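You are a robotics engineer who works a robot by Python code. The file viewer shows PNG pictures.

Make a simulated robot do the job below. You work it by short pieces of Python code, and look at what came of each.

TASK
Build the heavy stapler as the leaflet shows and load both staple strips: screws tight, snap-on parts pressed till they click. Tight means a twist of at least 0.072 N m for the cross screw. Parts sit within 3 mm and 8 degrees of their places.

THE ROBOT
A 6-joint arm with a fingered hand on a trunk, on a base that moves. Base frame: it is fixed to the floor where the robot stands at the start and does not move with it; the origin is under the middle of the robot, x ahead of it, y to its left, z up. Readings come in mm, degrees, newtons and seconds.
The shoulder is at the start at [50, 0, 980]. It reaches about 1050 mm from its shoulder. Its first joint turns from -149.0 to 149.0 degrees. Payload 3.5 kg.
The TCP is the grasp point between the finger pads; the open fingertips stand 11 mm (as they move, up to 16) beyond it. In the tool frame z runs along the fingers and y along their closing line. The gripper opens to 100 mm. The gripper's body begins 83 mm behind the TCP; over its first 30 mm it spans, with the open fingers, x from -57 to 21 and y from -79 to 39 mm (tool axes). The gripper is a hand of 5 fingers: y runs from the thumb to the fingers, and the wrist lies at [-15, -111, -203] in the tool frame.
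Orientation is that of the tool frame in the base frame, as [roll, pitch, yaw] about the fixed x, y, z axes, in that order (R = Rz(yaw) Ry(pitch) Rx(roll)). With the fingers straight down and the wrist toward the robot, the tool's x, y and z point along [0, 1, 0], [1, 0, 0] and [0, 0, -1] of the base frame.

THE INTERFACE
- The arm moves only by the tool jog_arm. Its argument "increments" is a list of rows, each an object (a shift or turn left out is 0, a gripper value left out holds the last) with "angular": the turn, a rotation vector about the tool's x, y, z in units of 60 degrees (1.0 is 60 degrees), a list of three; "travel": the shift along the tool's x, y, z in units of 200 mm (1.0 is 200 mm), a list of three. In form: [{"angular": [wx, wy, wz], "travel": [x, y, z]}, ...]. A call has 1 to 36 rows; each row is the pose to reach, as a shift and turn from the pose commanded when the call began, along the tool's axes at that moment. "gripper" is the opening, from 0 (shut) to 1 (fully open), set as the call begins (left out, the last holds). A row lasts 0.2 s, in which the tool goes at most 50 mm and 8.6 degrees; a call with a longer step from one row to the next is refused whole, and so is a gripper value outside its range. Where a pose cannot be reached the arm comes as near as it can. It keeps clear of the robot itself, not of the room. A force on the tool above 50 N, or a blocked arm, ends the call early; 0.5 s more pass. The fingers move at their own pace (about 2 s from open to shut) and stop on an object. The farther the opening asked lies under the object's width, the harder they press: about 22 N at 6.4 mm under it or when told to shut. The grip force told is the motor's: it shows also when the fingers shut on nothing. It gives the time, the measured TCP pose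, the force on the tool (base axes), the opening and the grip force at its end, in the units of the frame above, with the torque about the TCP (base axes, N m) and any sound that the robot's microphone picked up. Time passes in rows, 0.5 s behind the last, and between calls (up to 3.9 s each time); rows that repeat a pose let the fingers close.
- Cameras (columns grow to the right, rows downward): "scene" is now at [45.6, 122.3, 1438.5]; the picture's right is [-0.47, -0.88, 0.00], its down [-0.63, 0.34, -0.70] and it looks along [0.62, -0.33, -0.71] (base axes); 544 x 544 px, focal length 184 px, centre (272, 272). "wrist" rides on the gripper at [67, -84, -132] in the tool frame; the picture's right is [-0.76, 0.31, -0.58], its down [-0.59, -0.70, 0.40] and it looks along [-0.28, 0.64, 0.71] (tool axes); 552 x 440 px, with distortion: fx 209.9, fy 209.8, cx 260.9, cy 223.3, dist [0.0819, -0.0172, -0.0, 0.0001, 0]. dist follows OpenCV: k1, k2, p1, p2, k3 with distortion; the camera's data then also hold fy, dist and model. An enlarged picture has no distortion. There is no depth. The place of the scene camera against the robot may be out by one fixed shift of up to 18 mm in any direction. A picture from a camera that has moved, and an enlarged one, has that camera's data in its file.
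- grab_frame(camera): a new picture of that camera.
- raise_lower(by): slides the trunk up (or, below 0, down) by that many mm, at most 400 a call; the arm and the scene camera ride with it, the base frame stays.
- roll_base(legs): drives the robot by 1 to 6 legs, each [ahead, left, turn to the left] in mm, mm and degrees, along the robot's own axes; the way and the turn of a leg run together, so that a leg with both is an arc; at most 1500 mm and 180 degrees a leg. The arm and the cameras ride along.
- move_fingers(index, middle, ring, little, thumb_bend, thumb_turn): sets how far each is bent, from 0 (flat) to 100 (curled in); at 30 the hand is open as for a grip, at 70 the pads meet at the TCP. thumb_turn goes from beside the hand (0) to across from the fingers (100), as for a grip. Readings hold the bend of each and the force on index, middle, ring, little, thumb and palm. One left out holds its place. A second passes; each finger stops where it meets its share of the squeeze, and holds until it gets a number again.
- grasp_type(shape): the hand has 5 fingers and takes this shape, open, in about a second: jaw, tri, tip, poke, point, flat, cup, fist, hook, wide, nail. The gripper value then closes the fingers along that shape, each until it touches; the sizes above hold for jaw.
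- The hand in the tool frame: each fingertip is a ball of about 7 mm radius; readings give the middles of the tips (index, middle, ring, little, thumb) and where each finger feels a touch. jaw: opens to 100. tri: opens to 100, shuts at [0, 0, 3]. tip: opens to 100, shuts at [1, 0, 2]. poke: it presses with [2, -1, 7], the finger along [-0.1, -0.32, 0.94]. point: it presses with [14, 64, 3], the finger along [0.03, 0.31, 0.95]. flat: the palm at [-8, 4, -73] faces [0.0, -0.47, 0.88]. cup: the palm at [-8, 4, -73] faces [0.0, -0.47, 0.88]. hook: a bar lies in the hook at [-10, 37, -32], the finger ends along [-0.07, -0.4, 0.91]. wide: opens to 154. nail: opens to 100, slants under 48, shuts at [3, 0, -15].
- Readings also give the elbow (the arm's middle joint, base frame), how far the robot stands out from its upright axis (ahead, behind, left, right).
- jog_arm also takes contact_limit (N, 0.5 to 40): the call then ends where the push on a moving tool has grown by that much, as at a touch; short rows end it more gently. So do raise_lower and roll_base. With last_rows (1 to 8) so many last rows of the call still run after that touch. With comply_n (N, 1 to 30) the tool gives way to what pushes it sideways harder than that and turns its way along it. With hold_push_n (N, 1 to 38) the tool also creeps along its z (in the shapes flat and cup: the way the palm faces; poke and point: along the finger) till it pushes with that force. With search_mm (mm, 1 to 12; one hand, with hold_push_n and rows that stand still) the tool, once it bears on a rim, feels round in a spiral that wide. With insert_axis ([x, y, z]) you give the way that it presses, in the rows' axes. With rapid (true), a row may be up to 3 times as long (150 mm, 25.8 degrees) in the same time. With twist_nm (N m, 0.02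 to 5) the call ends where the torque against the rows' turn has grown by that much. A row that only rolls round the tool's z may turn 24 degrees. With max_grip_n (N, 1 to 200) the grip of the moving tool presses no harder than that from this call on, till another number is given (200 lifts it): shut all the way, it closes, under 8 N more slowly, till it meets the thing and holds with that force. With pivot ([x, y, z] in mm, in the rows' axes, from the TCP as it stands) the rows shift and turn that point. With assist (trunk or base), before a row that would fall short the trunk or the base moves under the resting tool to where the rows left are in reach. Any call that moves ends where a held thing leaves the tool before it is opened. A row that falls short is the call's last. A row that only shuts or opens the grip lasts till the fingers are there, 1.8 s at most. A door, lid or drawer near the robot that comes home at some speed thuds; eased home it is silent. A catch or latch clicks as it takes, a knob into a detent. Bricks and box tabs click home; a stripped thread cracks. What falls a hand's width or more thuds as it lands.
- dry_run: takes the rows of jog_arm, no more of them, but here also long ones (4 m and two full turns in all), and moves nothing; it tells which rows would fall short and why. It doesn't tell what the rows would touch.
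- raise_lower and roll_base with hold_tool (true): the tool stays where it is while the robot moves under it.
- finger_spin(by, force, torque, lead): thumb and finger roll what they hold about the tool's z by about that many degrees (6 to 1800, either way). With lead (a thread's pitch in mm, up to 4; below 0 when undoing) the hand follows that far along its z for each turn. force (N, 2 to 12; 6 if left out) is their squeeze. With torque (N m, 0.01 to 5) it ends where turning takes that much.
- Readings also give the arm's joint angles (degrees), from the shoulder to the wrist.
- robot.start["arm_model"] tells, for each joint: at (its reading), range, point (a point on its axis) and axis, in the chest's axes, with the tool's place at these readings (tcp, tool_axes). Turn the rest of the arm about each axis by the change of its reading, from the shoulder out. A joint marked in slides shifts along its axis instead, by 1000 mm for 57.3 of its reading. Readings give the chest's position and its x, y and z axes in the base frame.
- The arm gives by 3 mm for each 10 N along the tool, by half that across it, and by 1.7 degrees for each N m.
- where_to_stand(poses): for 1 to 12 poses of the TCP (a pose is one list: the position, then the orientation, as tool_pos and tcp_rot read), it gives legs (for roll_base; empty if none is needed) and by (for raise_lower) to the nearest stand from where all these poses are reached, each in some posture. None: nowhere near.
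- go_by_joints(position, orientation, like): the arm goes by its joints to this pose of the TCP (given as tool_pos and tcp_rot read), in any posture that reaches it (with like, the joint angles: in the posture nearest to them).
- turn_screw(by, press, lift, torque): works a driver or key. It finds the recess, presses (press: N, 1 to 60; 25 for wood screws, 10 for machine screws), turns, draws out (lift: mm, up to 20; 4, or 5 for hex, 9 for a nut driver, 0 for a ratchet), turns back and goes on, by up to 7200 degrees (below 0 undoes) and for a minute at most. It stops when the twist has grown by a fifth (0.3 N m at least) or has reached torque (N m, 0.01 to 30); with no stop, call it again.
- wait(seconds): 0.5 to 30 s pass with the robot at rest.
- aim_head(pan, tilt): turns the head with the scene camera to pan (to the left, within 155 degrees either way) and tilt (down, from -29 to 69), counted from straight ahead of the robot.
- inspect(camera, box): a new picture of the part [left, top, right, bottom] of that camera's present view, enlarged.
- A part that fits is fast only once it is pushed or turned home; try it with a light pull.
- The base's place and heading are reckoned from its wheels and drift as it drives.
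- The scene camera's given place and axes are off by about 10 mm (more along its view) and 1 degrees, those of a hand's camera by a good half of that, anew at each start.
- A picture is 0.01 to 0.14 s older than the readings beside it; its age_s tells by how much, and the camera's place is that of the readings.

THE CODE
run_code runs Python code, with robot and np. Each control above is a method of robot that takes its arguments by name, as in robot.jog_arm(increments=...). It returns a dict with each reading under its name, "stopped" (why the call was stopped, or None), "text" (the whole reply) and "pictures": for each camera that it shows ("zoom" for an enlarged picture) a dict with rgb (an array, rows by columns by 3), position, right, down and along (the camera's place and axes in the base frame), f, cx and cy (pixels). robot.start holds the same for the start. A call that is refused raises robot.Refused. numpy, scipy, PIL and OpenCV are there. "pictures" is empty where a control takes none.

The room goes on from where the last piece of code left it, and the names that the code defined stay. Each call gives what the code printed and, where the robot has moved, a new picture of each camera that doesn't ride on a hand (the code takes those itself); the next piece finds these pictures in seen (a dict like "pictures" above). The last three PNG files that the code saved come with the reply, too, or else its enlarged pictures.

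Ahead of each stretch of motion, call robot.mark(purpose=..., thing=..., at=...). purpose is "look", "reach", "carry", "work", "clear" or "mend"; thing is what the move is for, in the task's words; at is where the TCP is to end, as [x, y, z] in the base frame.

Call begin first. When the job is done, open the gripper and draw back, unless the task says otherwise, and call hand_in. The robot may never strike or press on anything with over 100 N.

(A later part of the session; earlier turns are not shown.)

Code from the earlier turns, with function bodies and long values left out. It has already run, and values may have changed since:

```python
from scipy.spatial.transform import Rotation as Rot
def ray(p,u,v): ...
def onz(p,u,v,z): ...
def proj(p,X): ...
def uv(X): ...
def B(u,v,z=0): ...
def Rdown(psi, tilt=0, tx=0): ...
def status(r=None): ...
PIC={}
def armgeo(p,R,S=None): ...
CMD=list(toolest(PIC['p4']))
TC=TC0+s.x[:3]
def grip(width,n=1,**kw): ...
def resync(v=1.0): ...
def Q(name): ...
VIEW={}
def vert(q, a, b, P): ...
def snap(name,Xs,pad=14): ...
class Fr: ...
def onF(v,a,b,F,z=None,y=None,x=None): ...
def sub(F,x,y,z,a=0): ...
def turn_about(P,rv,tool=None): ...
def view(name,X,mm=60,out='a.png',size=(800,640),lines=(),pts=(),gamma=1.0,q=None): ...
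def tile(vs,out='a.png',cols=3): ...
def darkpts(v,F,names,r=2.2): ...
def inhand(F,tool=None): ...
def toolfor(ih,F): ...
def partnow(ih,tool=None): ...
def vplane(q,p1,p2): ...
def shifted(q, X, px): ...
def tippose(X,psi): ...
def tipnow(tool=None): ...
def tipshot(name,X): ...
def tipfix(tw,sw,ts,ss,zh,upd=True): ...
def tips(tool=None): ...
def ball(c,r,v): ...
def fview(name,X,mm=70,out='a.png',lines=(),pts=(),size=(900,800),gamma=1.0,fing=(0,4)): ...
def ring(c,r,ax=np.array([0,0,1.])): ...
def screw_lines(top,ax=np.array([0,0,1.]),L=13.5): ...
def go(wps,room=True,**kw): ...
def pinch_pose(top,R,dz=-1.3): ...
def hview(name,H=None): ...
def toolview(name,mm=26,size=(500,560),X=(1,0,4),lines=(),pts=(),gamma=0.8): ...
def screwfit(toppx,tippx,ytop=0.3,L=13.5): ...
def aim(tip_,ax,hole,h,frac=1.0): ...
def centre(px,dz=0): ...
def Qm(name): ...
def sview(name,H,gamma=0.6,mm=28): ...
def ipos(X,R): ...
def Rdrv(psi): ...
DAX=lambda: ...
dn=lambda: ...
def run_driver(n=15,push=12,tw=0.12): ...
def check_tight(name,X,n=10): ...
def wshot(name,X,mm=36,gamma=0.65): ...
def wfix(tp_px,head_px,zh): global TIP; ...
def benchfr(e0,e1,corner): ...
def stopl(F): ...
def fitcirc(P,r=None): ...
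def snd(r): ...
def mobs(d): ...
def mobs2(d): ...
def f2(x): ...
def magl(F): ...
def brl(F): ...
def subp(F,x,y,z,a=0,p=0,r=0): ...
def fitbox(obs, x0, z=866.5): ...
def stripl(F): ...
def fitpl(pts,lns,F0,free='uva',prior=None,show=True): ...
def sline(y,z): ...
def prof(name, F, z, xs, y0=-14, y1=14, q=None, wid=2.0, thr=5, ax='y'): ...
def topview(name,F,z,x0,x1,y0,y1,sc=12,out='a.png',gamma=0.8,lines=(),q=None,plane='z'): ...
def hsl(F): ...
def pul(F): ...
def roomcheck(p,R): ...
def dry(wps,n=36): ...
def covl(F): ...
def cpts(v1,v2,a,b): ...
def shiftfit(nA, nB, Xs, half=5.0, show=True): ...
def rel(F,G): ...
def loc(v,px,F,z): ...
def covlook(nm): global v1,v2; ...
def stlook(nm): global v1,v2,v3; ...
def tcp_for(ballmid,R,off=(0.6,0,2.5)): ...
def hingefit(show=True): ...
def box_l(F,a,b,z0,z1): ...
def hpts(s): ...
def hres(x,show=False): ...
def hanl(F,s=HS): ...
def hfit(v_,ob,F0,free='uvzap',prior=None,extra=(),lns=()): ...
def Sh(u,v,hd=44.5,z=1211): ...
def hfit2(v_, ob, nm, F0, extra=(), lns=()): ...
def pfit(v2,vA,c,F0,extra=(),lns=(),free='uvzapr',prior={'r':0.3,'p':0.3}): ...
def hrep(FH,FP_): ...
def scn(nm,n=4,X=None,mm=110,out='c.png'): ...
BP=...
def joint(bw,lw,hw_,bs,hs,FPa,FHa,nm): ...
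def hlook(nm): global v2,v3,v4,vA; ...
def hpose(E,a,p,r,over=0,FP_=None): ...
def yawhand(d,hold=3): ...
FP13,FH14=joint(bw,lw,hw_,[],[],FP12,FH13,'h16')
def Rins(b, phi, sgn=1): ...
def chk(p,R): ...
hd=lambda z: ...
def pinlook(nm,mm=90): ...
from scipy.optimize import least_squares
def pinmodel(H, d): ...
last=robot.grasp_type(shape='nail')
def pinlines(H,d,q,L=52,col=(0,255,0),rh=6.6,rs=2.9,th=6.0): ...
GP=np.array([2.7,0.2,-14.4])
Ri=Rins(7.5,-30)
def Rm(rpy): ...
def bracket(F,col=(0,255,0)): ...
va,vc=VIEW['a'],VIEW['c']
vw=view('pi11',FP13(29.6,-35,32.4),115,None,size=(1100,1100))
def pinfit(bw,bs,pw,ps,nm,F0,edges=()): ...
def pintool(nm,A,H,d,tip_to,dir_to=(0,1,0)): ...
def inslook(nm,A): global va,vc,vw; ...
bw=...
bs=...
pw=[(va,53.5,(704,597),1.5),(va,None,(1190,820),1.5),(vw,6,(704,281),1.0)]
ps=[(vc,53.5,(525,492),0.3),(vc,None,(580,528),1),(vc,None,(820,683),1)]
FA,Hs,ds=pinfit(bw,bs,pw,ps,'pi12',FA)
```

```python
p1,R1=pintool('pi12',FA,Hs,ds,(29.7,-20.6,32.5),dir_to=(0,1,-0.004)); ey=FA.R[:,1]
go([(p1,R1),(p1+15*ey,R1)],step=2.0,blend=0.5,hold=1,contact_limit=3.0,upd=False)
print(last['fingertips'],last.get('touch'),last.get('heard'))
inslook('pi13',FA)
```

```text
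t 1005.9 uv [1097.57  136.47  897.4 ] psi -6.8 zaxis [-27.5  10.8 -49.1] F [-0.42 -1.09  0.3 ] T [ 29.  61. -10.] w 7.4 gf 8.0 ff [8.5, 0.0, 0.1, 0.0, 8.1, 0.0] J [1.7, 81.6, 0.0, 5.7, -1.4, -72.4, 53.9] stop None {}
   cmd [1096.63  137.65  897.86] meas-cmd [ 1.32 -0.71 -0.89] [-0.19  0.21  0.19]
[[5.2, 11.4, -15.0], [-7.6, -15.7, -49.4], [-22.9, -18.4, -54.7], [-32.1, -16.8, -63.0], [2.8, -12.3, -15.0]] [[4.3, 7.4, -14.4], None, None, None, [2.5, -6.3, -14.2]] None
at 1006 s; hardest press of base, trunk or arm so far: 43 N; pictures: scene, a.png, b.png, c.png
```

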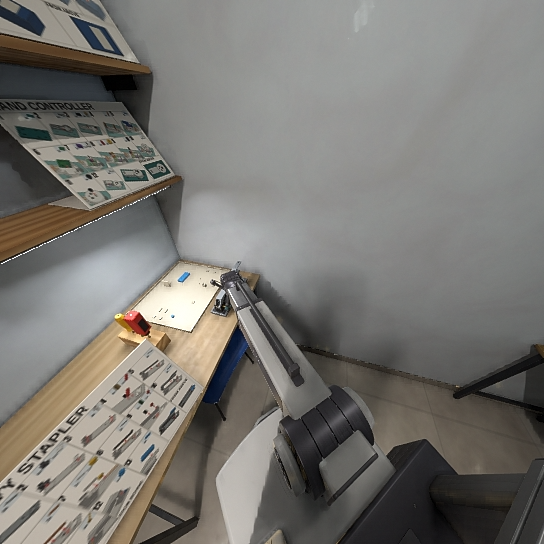

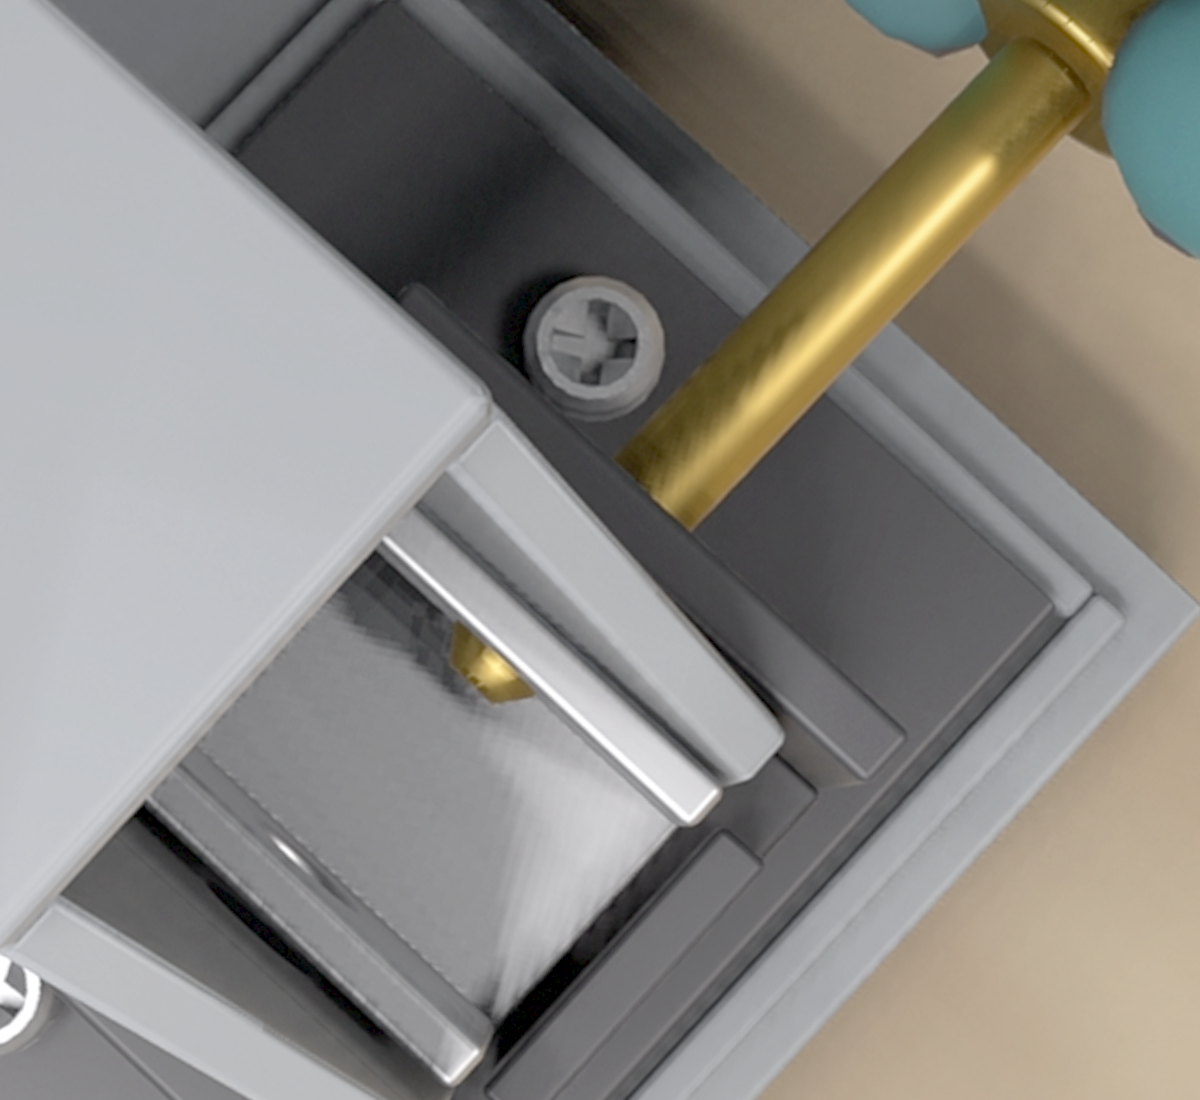

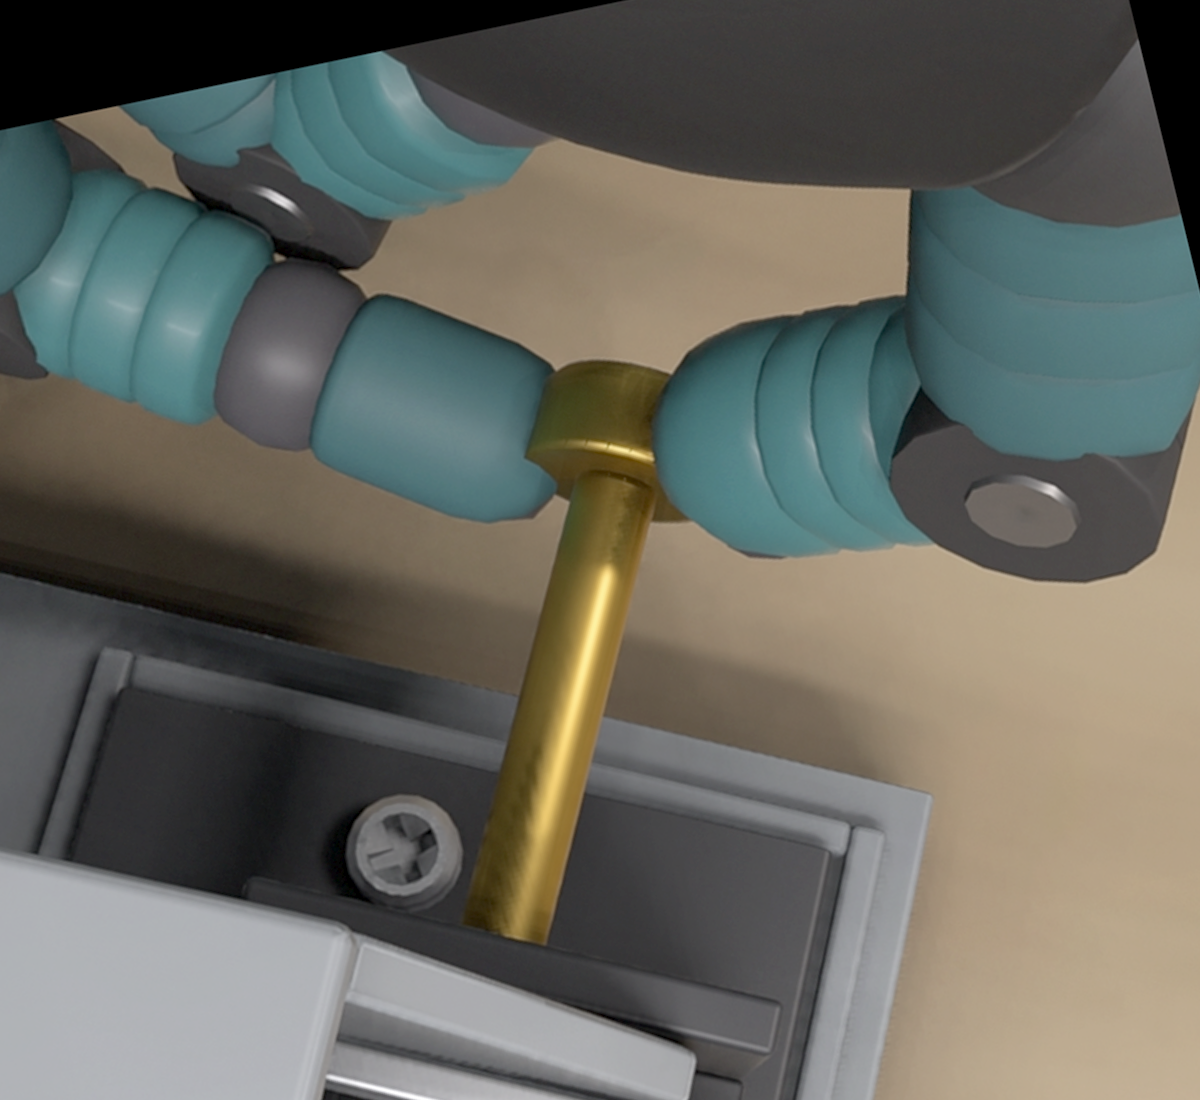

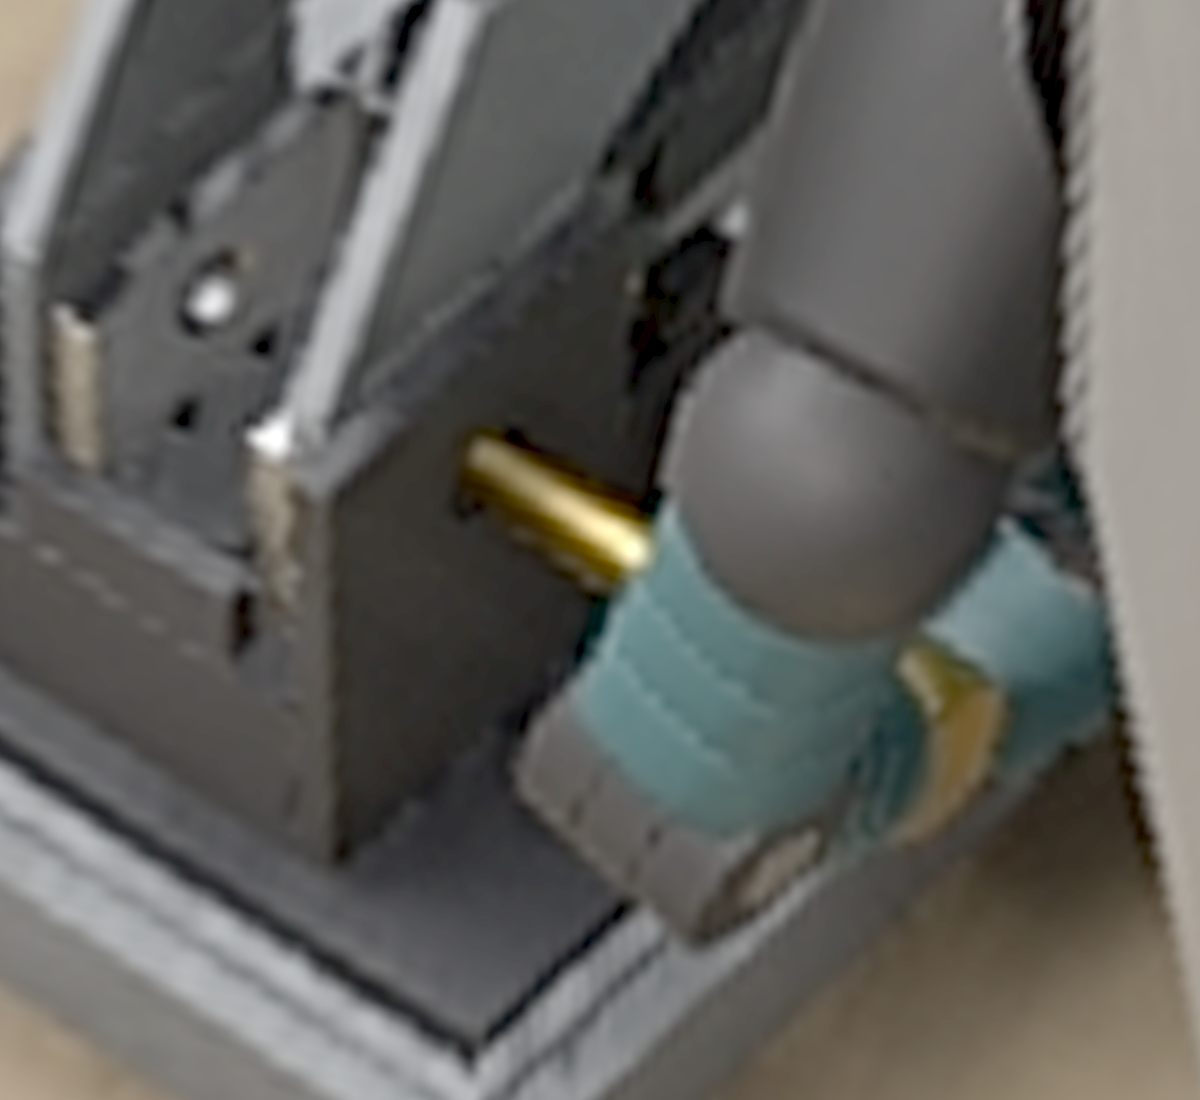

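```python
go([(CMD[0]+24*ey,CMD[1].copy())],step=3.0,hold=1,contact_limit=3.0,upd=False)
print(last['fingertips'],last.get('touch'),last.get('heard'))
def inslook2(nm,A):
    global va,vc
    snap(nm,[A(a,b,c) for a in (-10,70) for b in (-55,45) for c in (0,78)],pad=4)
    va=view(nm,A(29.6,-5,32.4),95,'a.png',size=(1200,1100),gamma=0.55)
    scn(nm+'s',X=A(29.6,-15,32.4),mm=125,n=6,out=None)
    vc=view(nm+'s',A(26,-10,32),110,'c.png',size=(1200,1100),gamma=0.55)
inslook2('pi14',FA)
```

```text
t 1008.3 uv [1099.8  160.5  898.7] psi -6.8 zaxis [-27.5  10.8 -49.1] F [-0.77 -0.47  0.6 ] T [36.  3.  0.] w 7.3 gf 8.2 ff [8.3, 0.0, 0.1, 0.0, 8.3, 0.0] J [0.1, 81.8, 0.0, 6.7, -1.7, -72.7, 55.6] stop None {}
   cmd [1097.95  161.61  897.96] meas-cmd [ 0.9  -1.43  0.02] [-0.2   0.22  0.2 ]
[[4.2, 11.0, -16.5], [-7.6, -15.7, -49.4], [-22.9, -18.4, -54.7], [-32.1, -16.8, -63.0], [2.8, -12.3, -15.0]] [[3.3, 5.9, -15.6], None, None, None, [2.9, -6.3, -13.5]] None
at 1008 s; hardest press of base, trunk or arm so far: 43 N; pictures: scene, a.png, c.png
```

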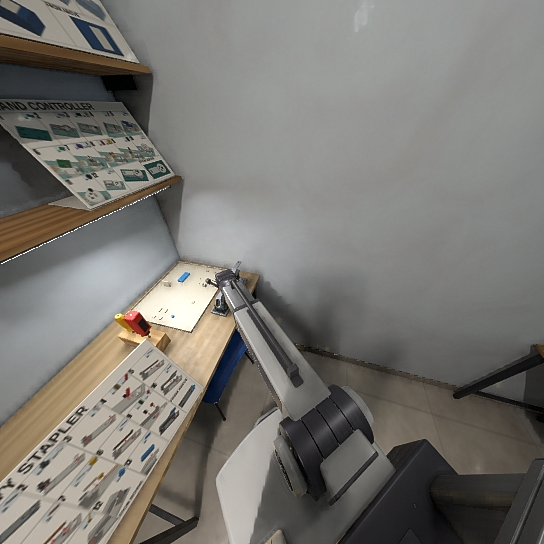

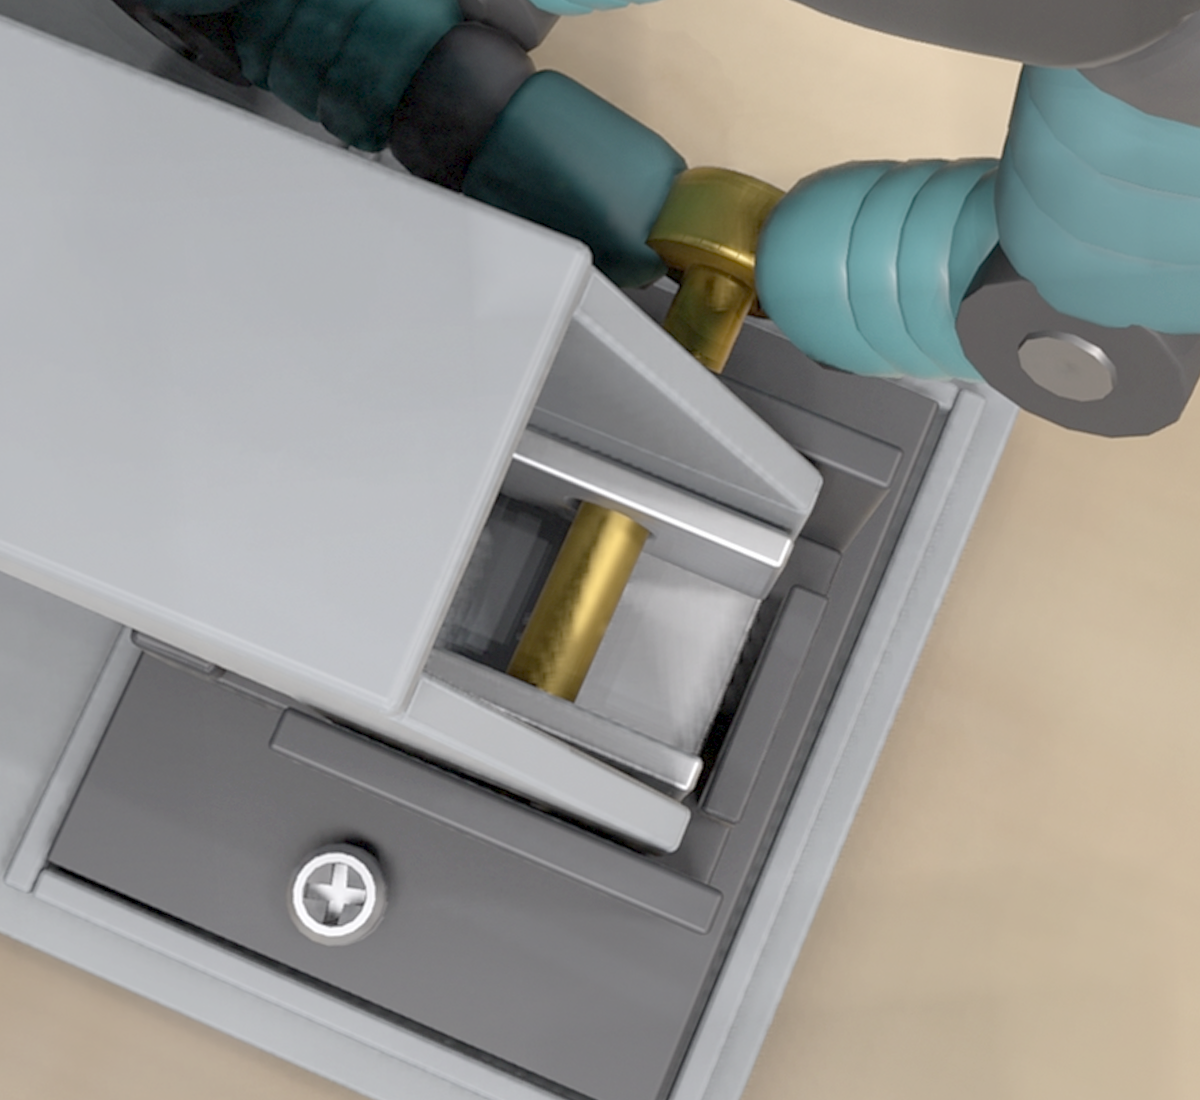

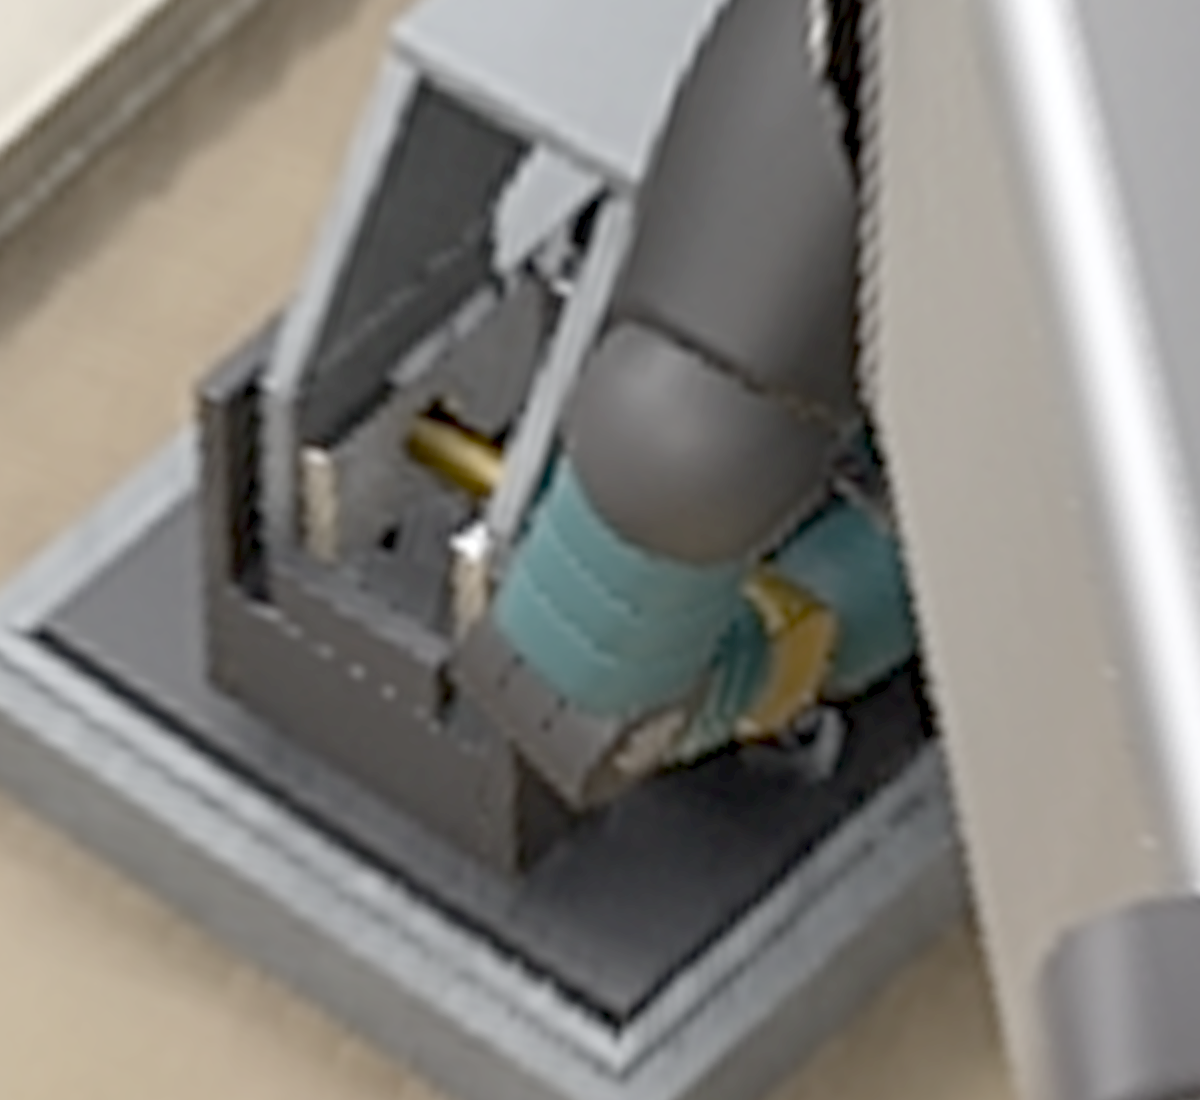

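```python
go([(CMD[0]+4*ey,CMD[1].copy())],step=2.0,hold=1,contact_limit=3.0,upd=False)
print(last['fingertips'],last.get('touch'),last.get('heard'))
grip(22,n=2); status(); print(last['fingertips'],last.get('touch'))
inslook2('pi15',FA)
```

```text
t 1009.6 uv [1099.94  165.04  897.  ] psi -6.7 zaxis [-27.5  10.9 -49.1] F [-1.66 -0.15 -0.3 ] T [ 26. -18.  20.] w 7.3 gf 7.8 ff [8.3, 0.1, 0.0, 0.0, 8.2, 0.1] J [-0.2, 81.9, 0.0, 6.8, -1.7, -72.8, 55.8] stop None {}
   cmd [1098.17  165.61  897.97] meas-cmd [ 1.19 -0.57  0.42] [-0.14  0.17  0.25]
[[4.2, 11.0, -16.5], [-7.6, -15.7, -49.4], [-22.9, -18.4, -54.7], [-32.1, -16.8, -63.0], [2.8, -12.3, -15.0]] [[2.3, 6.5, -14.9], None, None, None, [2.3, -6.6, -14.8]] None
t 1011.3 uv [1099.96  165.18  897.  ] psi -6.8 zaxis [-27.5  10.8 -49.1] F [-0.07 -0.56  0.3 ] T [-14.   2. -10.] w 21.9 gf 0.1 ff [0.0, 0.0, 0.1, 0.1, 0.0, 0.0] J [-0.2, 81.9, 0.0, 6.9, -1.7, -72.8, 55.8] stop None {}
[[2.9, 17.6, -14.2], [-8.6, -12.1, -33.1], [-23.4, -16.8, -41.1], [-32.9, -16.3, -49.0], [3.1, -19.1, -14.9]] None
at 1011 s; hardest press of base, trunk or arm so far: 43 N; pictures: scene, a.png, c.png
```

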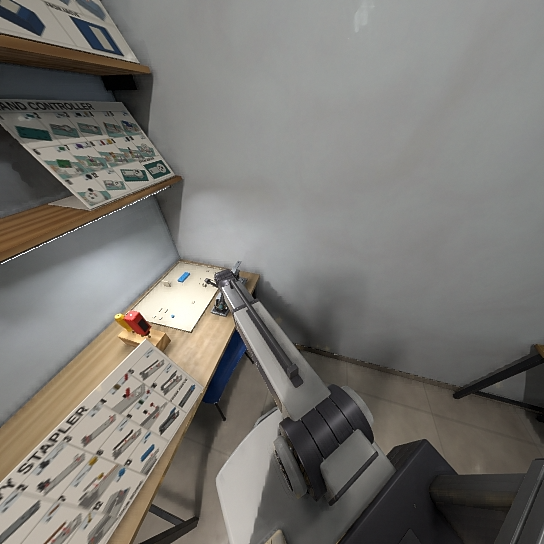

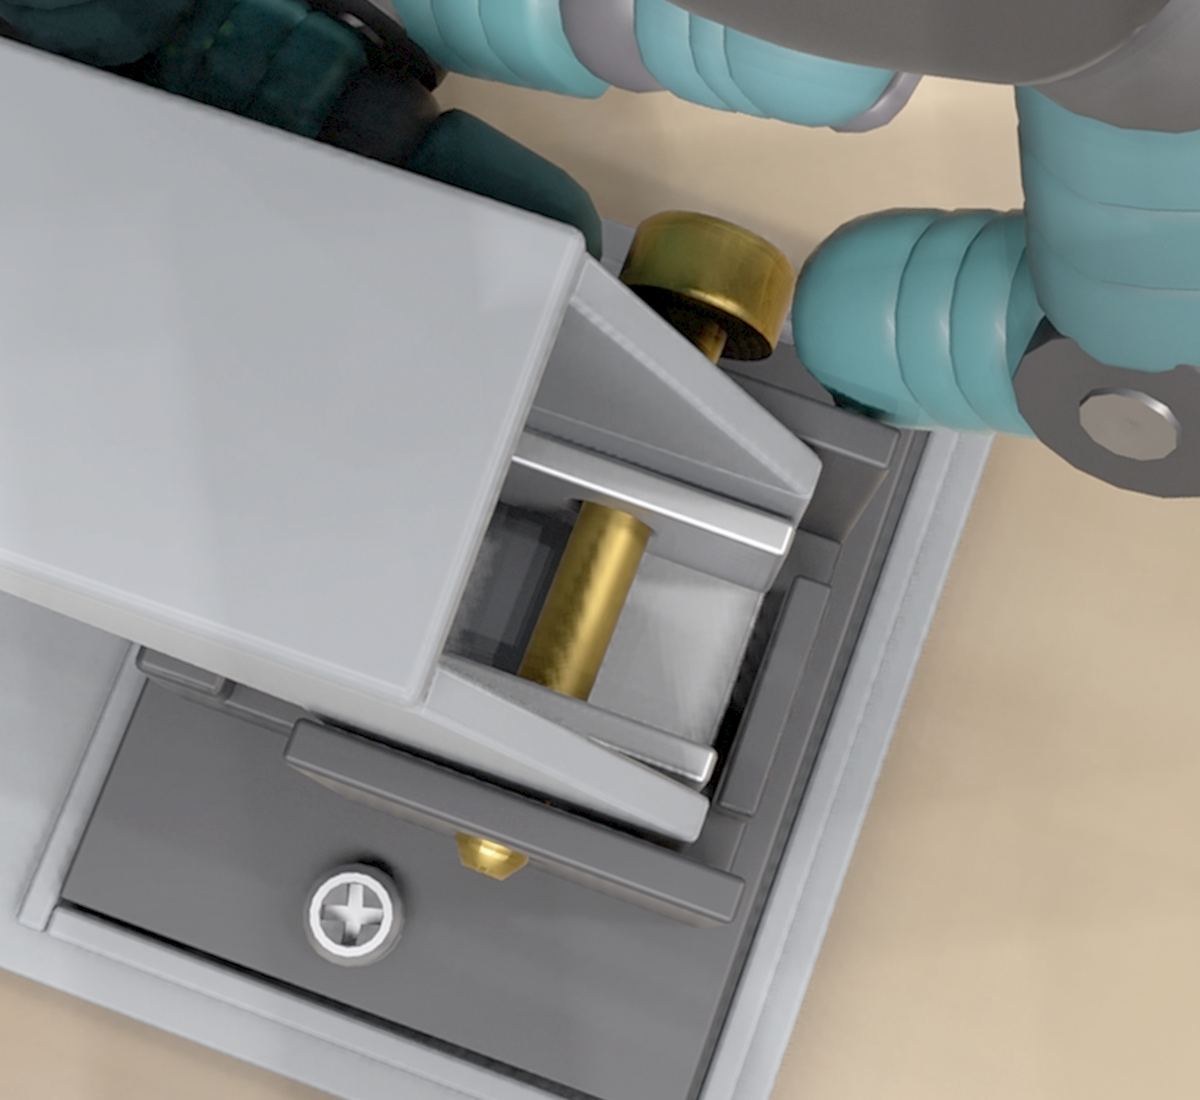

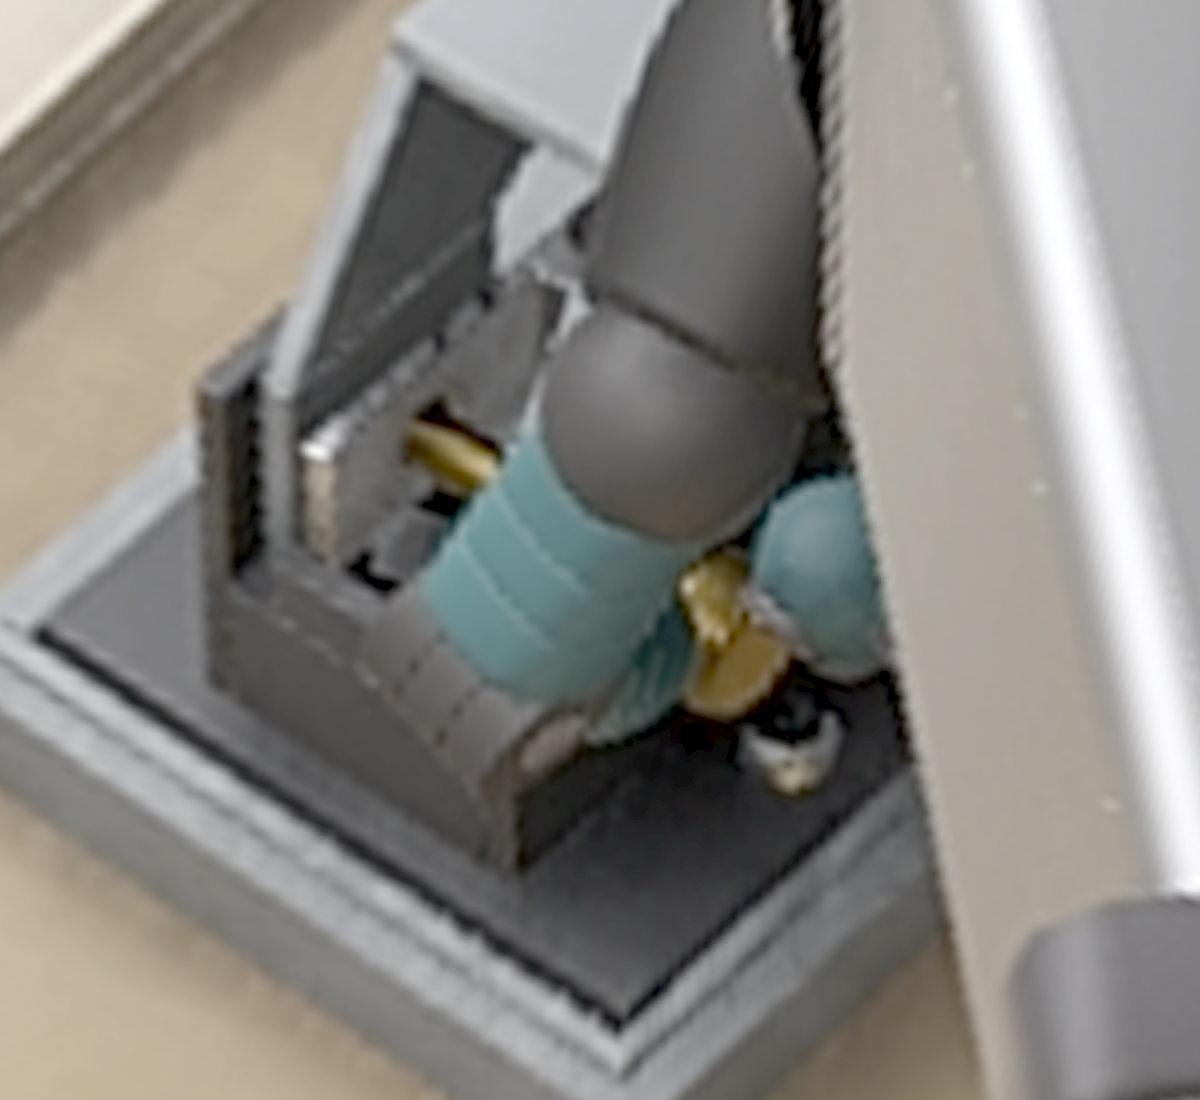

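```python
p0,R0=CMD[0].copy(),CMD[1].copy()
go([(p0-15*ey+3*R0[:,1],R0)],step=8,quiet=True,upd=False)
grip(0,n=1,max_grip_n=8); print(last['fingertips'])
go([(p0-2*ey+3*R0[:,1],R0)],step=3.0,hold=1,contact_limit=3.0,upd=False)
print(last['fingertips'],last.get('touch'),last.get('heard'))
inslook2('pi16',FA)
```

```text
[[5.1, 4.8, -16.2], [-8.6, -12.1, -33.1], [-23.4, -16.8, -41.1], [-32.9, -16.3, -49.0], [1.5, -7.2, -13.4]]
t 1016.1 uv [1101.9   161.37  896.6 ] psi -6.8 zaxis [-27.5  10.8 -49.1] F [ 0.6  -0.93 -1.1 ] T [ 48. -13.   0.] w 0.0 gf 5.2 ff [0.0, 0.1, 0.1, 0.1, 0.0, 0.0] J [0.3, 81.7, 0.0, 6.8, -1.6, -72.6, 55.4] stop stopped in row 7: the force on the tool changed by as much as was asked; the commanded pose now lies on the row's line, as far along as the tool got {}
   cmd [1102.01  160.73  896.9 ] meas-cmd [0. 0. 0.] [0. 0. 0.]
[[5.5, 2.4, -17.1], [-7.3, -15.4, -46.5], [-23.2, -19.0, -54.6], [-32.0, -17.0, -61.5], [1.6, -7.0, -15.6]] None None
at 1016 s; hardest press of base, trunk or arm so far: 43 N; pictures: scene, a.png, c.png
```

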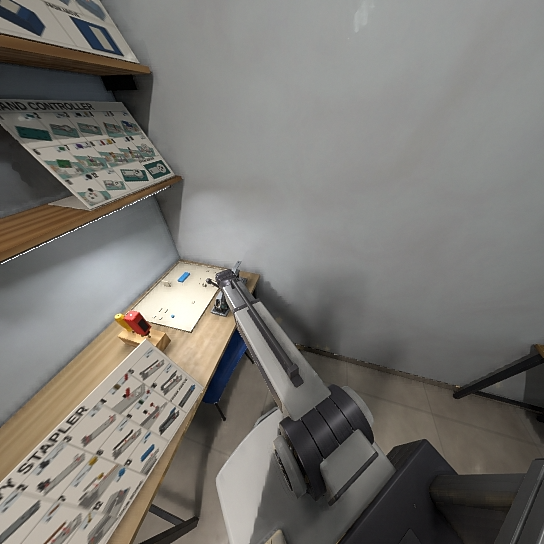

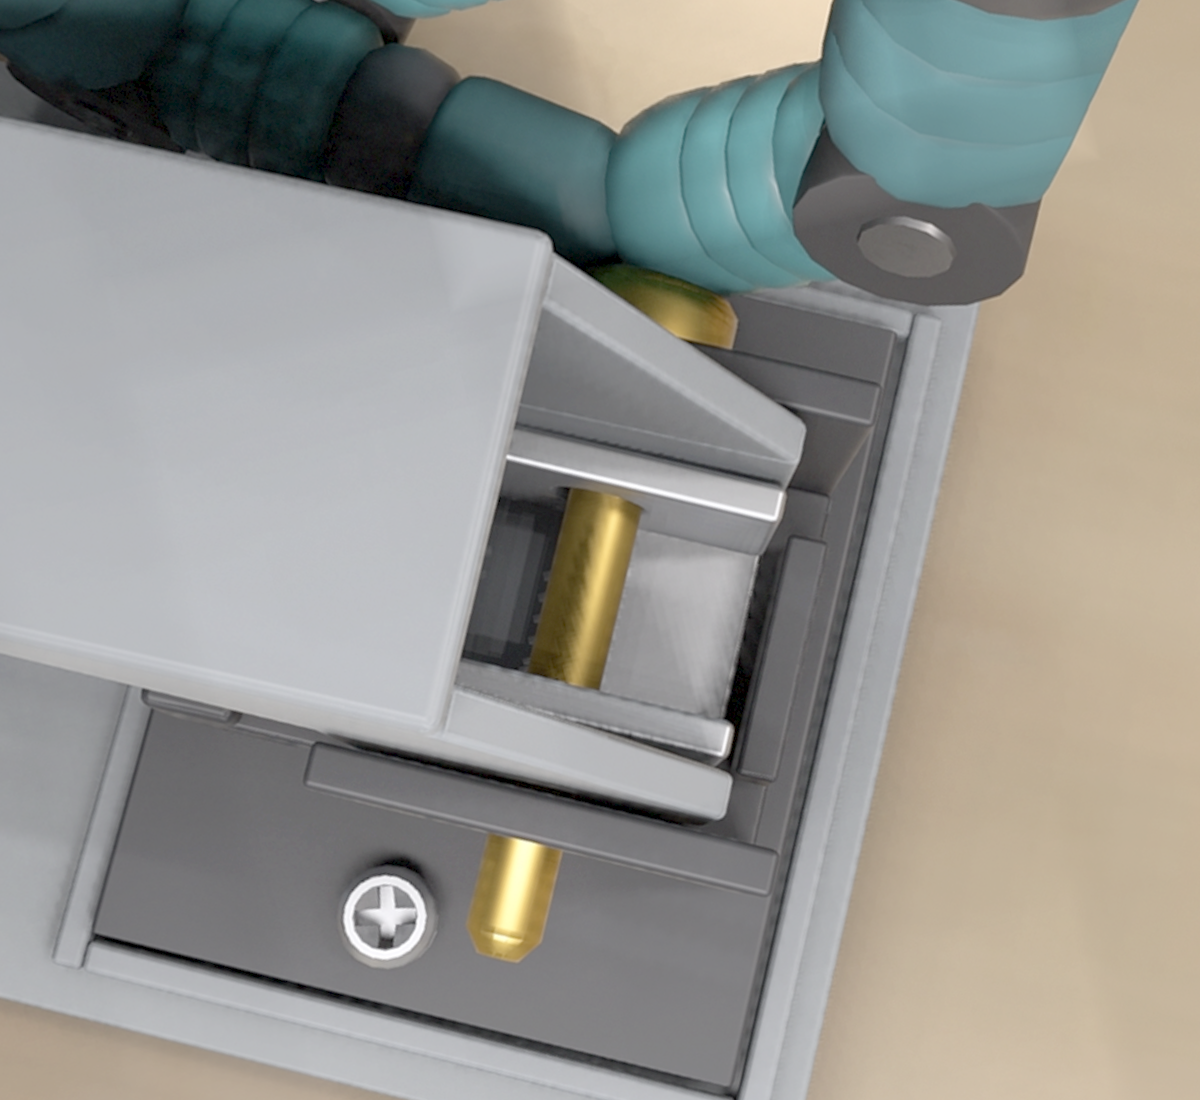

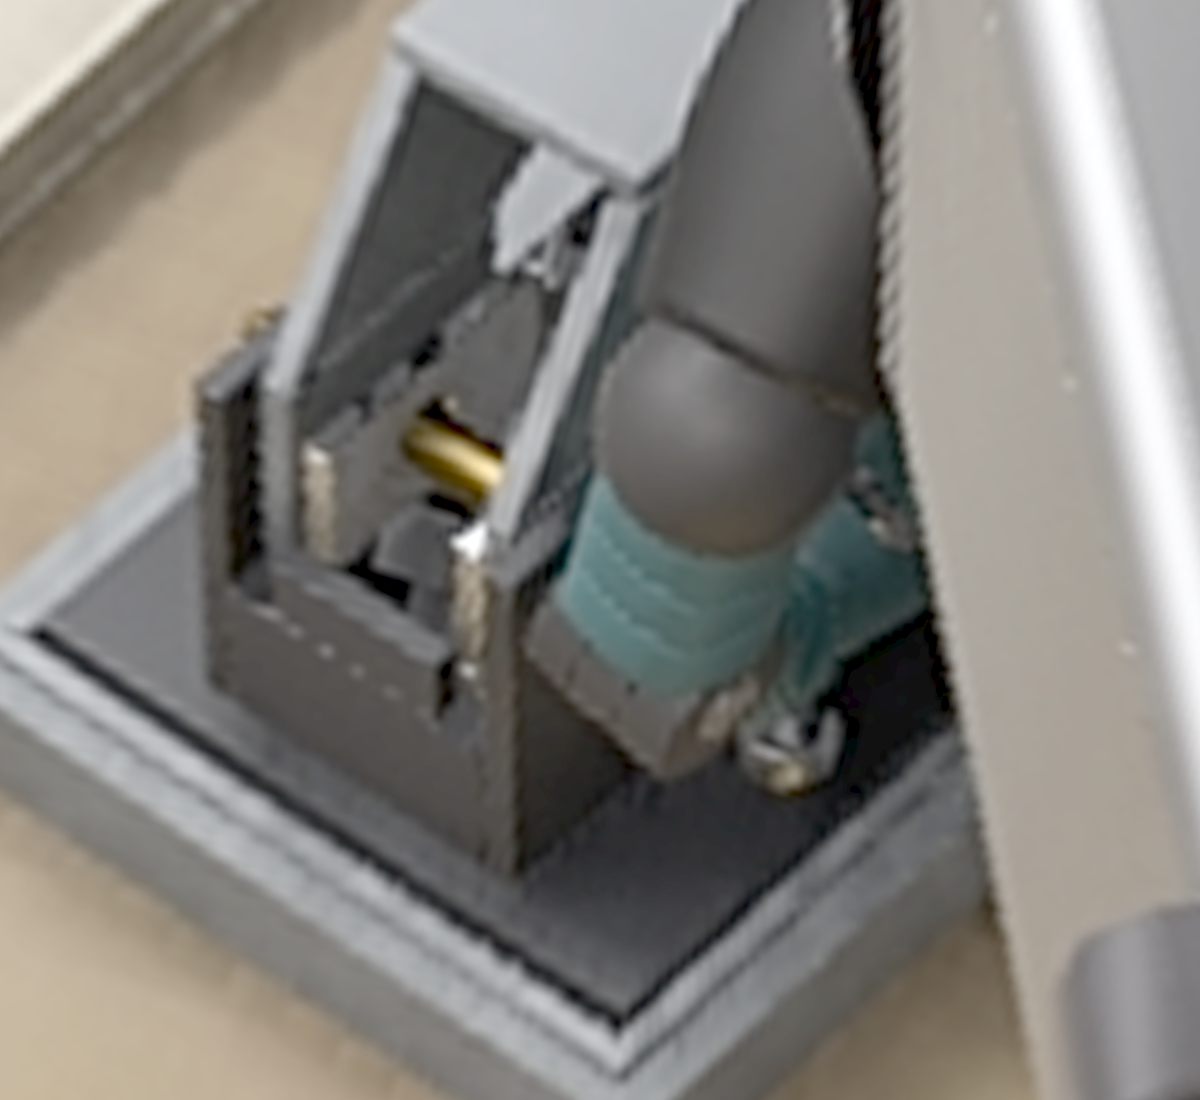

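```python
print('tip',FA.inv(onz(va,495,960,FA(29.6,20,32.4)[2])).round(1),'cheek corner',FA.inv(onz(va,768,895,FA(11.9,20,46.4)[2])).round(1))
CAP=B(1004.5,417.5,866.5); Rc=Rdown(30,38); GC=np.array([1.3,0,2.3])
pc=tcp_for(CAP+np.array([0,0,9.3]),Rc,GC); print(armgeo(pc,Rc),roomcheck(pc,Rc),uv(pc+Rc@TC))
p0,R0=CMD[0].copy(),CMD[1].copy()
robot.mark(purpose='reach',thing='blue pin cap',at=[float(x) for x in pc])
go([(p0-14*ey+np.array([0,0,4.]),R0),(p0-20*ey+np.array([0,0,92.]),Rins(8,-20)),(B(1060,300,985),Rdown(18,24)),(pc+np.array([0,0,48.]),Rc)],step=32,blend=25,gripper=0.3,quiet=True)
last=robot.grasp_type(shape='tip'); resync(); print(last['fingertips'])
snap('cp1',[CAP+B(a,b,c) for a in (-30,30) for b in (-30,30) for c in (0,15)])
def cyl(P,ax,r,h,col=(255,0,0)):
    c=pinmodel(P,ax); return [(c(0,r),col),(c(h,r),col)]
fview('cp1',CAP+np.array([0,0,6.]),50,'a.png',gamma=0.8,lines=cyl(CAP,np.array([0,0,1.]),6.9,12)); status()
```

```text
tip [29.7 27.8 32.4] cheek corner [11.9 18.1 46.4]
{'W': array([ 977.99,  241.41, 1027.54]), 'L': 640, 'elev': -16, 'bend': 24} [] [ 941.65  347.84 1025.16]
[[1.2, 53.2, -0.2], [-9.2, -11.1, -32.0], [-23.6, -16.4, -40.8], [-33.6, -15.8, -47.6], [1.2, -57.4, 3.7]]
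t 1020.4 uv [1005.49  415.98  923.1 ] psi 29.9 zaxis [-17.6  30.6 -45.2] F [-0.76  0.17  0.5 ] T [-28.   4.  20.] w 99.2 gf 0.1 ff [0.0, 0.0, 0.1, 0.1, 0.1, 0.0] J [-16.2, 77.4, 0.0, 8.6, 14.8, -27.5, 33.8] stop None {}
at 1020 s; hardest press of base, trunk or arm so far: 43 N; pictures: scene, a.png
```

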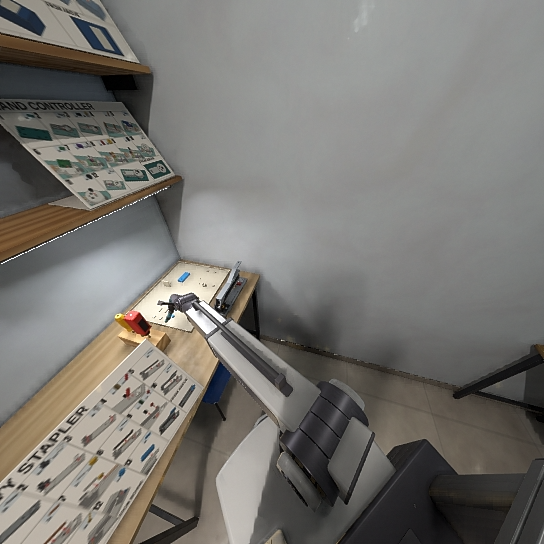

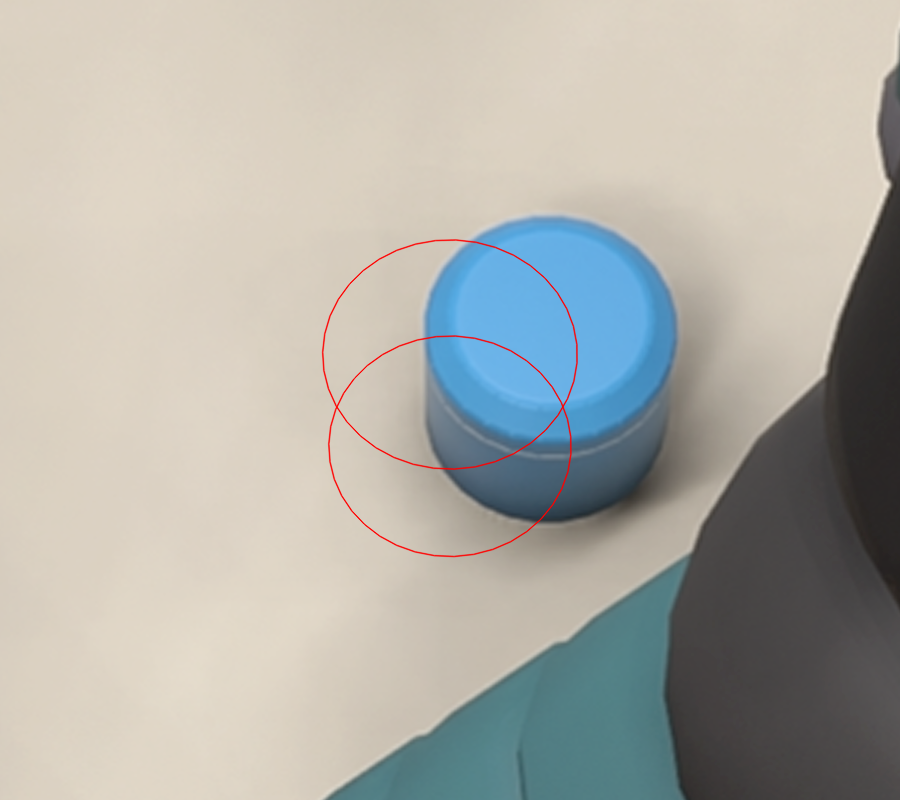

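```python
v=VIEW['a']
for fl in (866.5,864.8):
    fr_=onz(v,549,521,fl); o=np.array(v['position']); dh=(fr_-o)*[1,1,0]; dh/=np.linalg.norm(dh)
    r_=124.5/v['f']*np.linalg.norm(fr_+6.9*dh+[0,0,5]-o); C=fr_+r_*dh
    print(fl,uv(C).round(1),'r',r_.round(2),'cyl top',vert(v,551,456,C-r_*dh)[0]-fl,vert(v,551,442,C-r_*dh)[0]-fl,'top',vert(v,551,316,C)[0]-fl)
CAP=C.copy()
```

```text
866.5 [1010.5  415.1  866.5] r 6.98 cyl top 8.883444917375527 10.710605736490606 top 11.927512454282123
864.8 [1011.   415.6  864.8] r 7.04 cyl top 8.957213184548209 10.799546776019724 top 12.025752928284646
at 1020 s; hardest press of base, trunk or arm so far: 43 N; pictures: none, as the robot has not moved
```

```python
CAP=B(1010.8,415.4,865.5)
pc=tcp_for(CAP+np.array([0,0,9.3]),Rc,GC)
go([(pc+np.array([0,0,18.]),Rc)],step=8,gripper=0.28,hold=1,quiet=True); print(last['fingertips'])
go([(pc+np.array([0,0,1.0]),Rc)],step=6,hold=1,contact_limit=3.0); print(last['fingertips'],last.get('touch'))
snap('cp2',[CAP+B(a,b,c) for a in (-35,35) for b in (-35,35) for c in (0,25)])
fview('cp2',CAP+np.array([0,0,8.]),62,'a.png',gamma=0.8,lines=cyl(CAP,np.array([0,0,1.]),7,10.8))
```

```text
[[-1.0, 17.5, 3.9], [-9.1, -12.6, -33.6], [-23.6, -16.4, -40.8], [-33.5, -17.0, -49.9], [-0.4, -24.8, 3.2]]
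t 1023.7 uv [1012.01  412.81  877.  ] psi 29.9 zaxis [-17.6  30.6 -45.2] F [ 0.35  0.53 -0.3 ] T [  4. -22.  20.] w 29.0 gf 0.1 ff [0.0, 0.0, 0.0, 0.0, 0.1, 0.0] J [-15.5, 73.5, 0.0, 9.3, 18.1, -24.0, 29.9] stop None {}
   cmd [1012.12  413.33  876.91] meas-cmd [0.27 0.12 0.26] [ 0.04  0.   -0.1 ]
[[0.5, 20.9, 3.4], [-8.4, -11.9, -32.7], [-23.6, -16.4, -40.8], [-33.5, -17.0, -49.9], [-0.2, -22.0, 2.9]] None
at 1024 s; hardest press of base, trunk or arm so far: 43 N; pictures: scene, a.png
```

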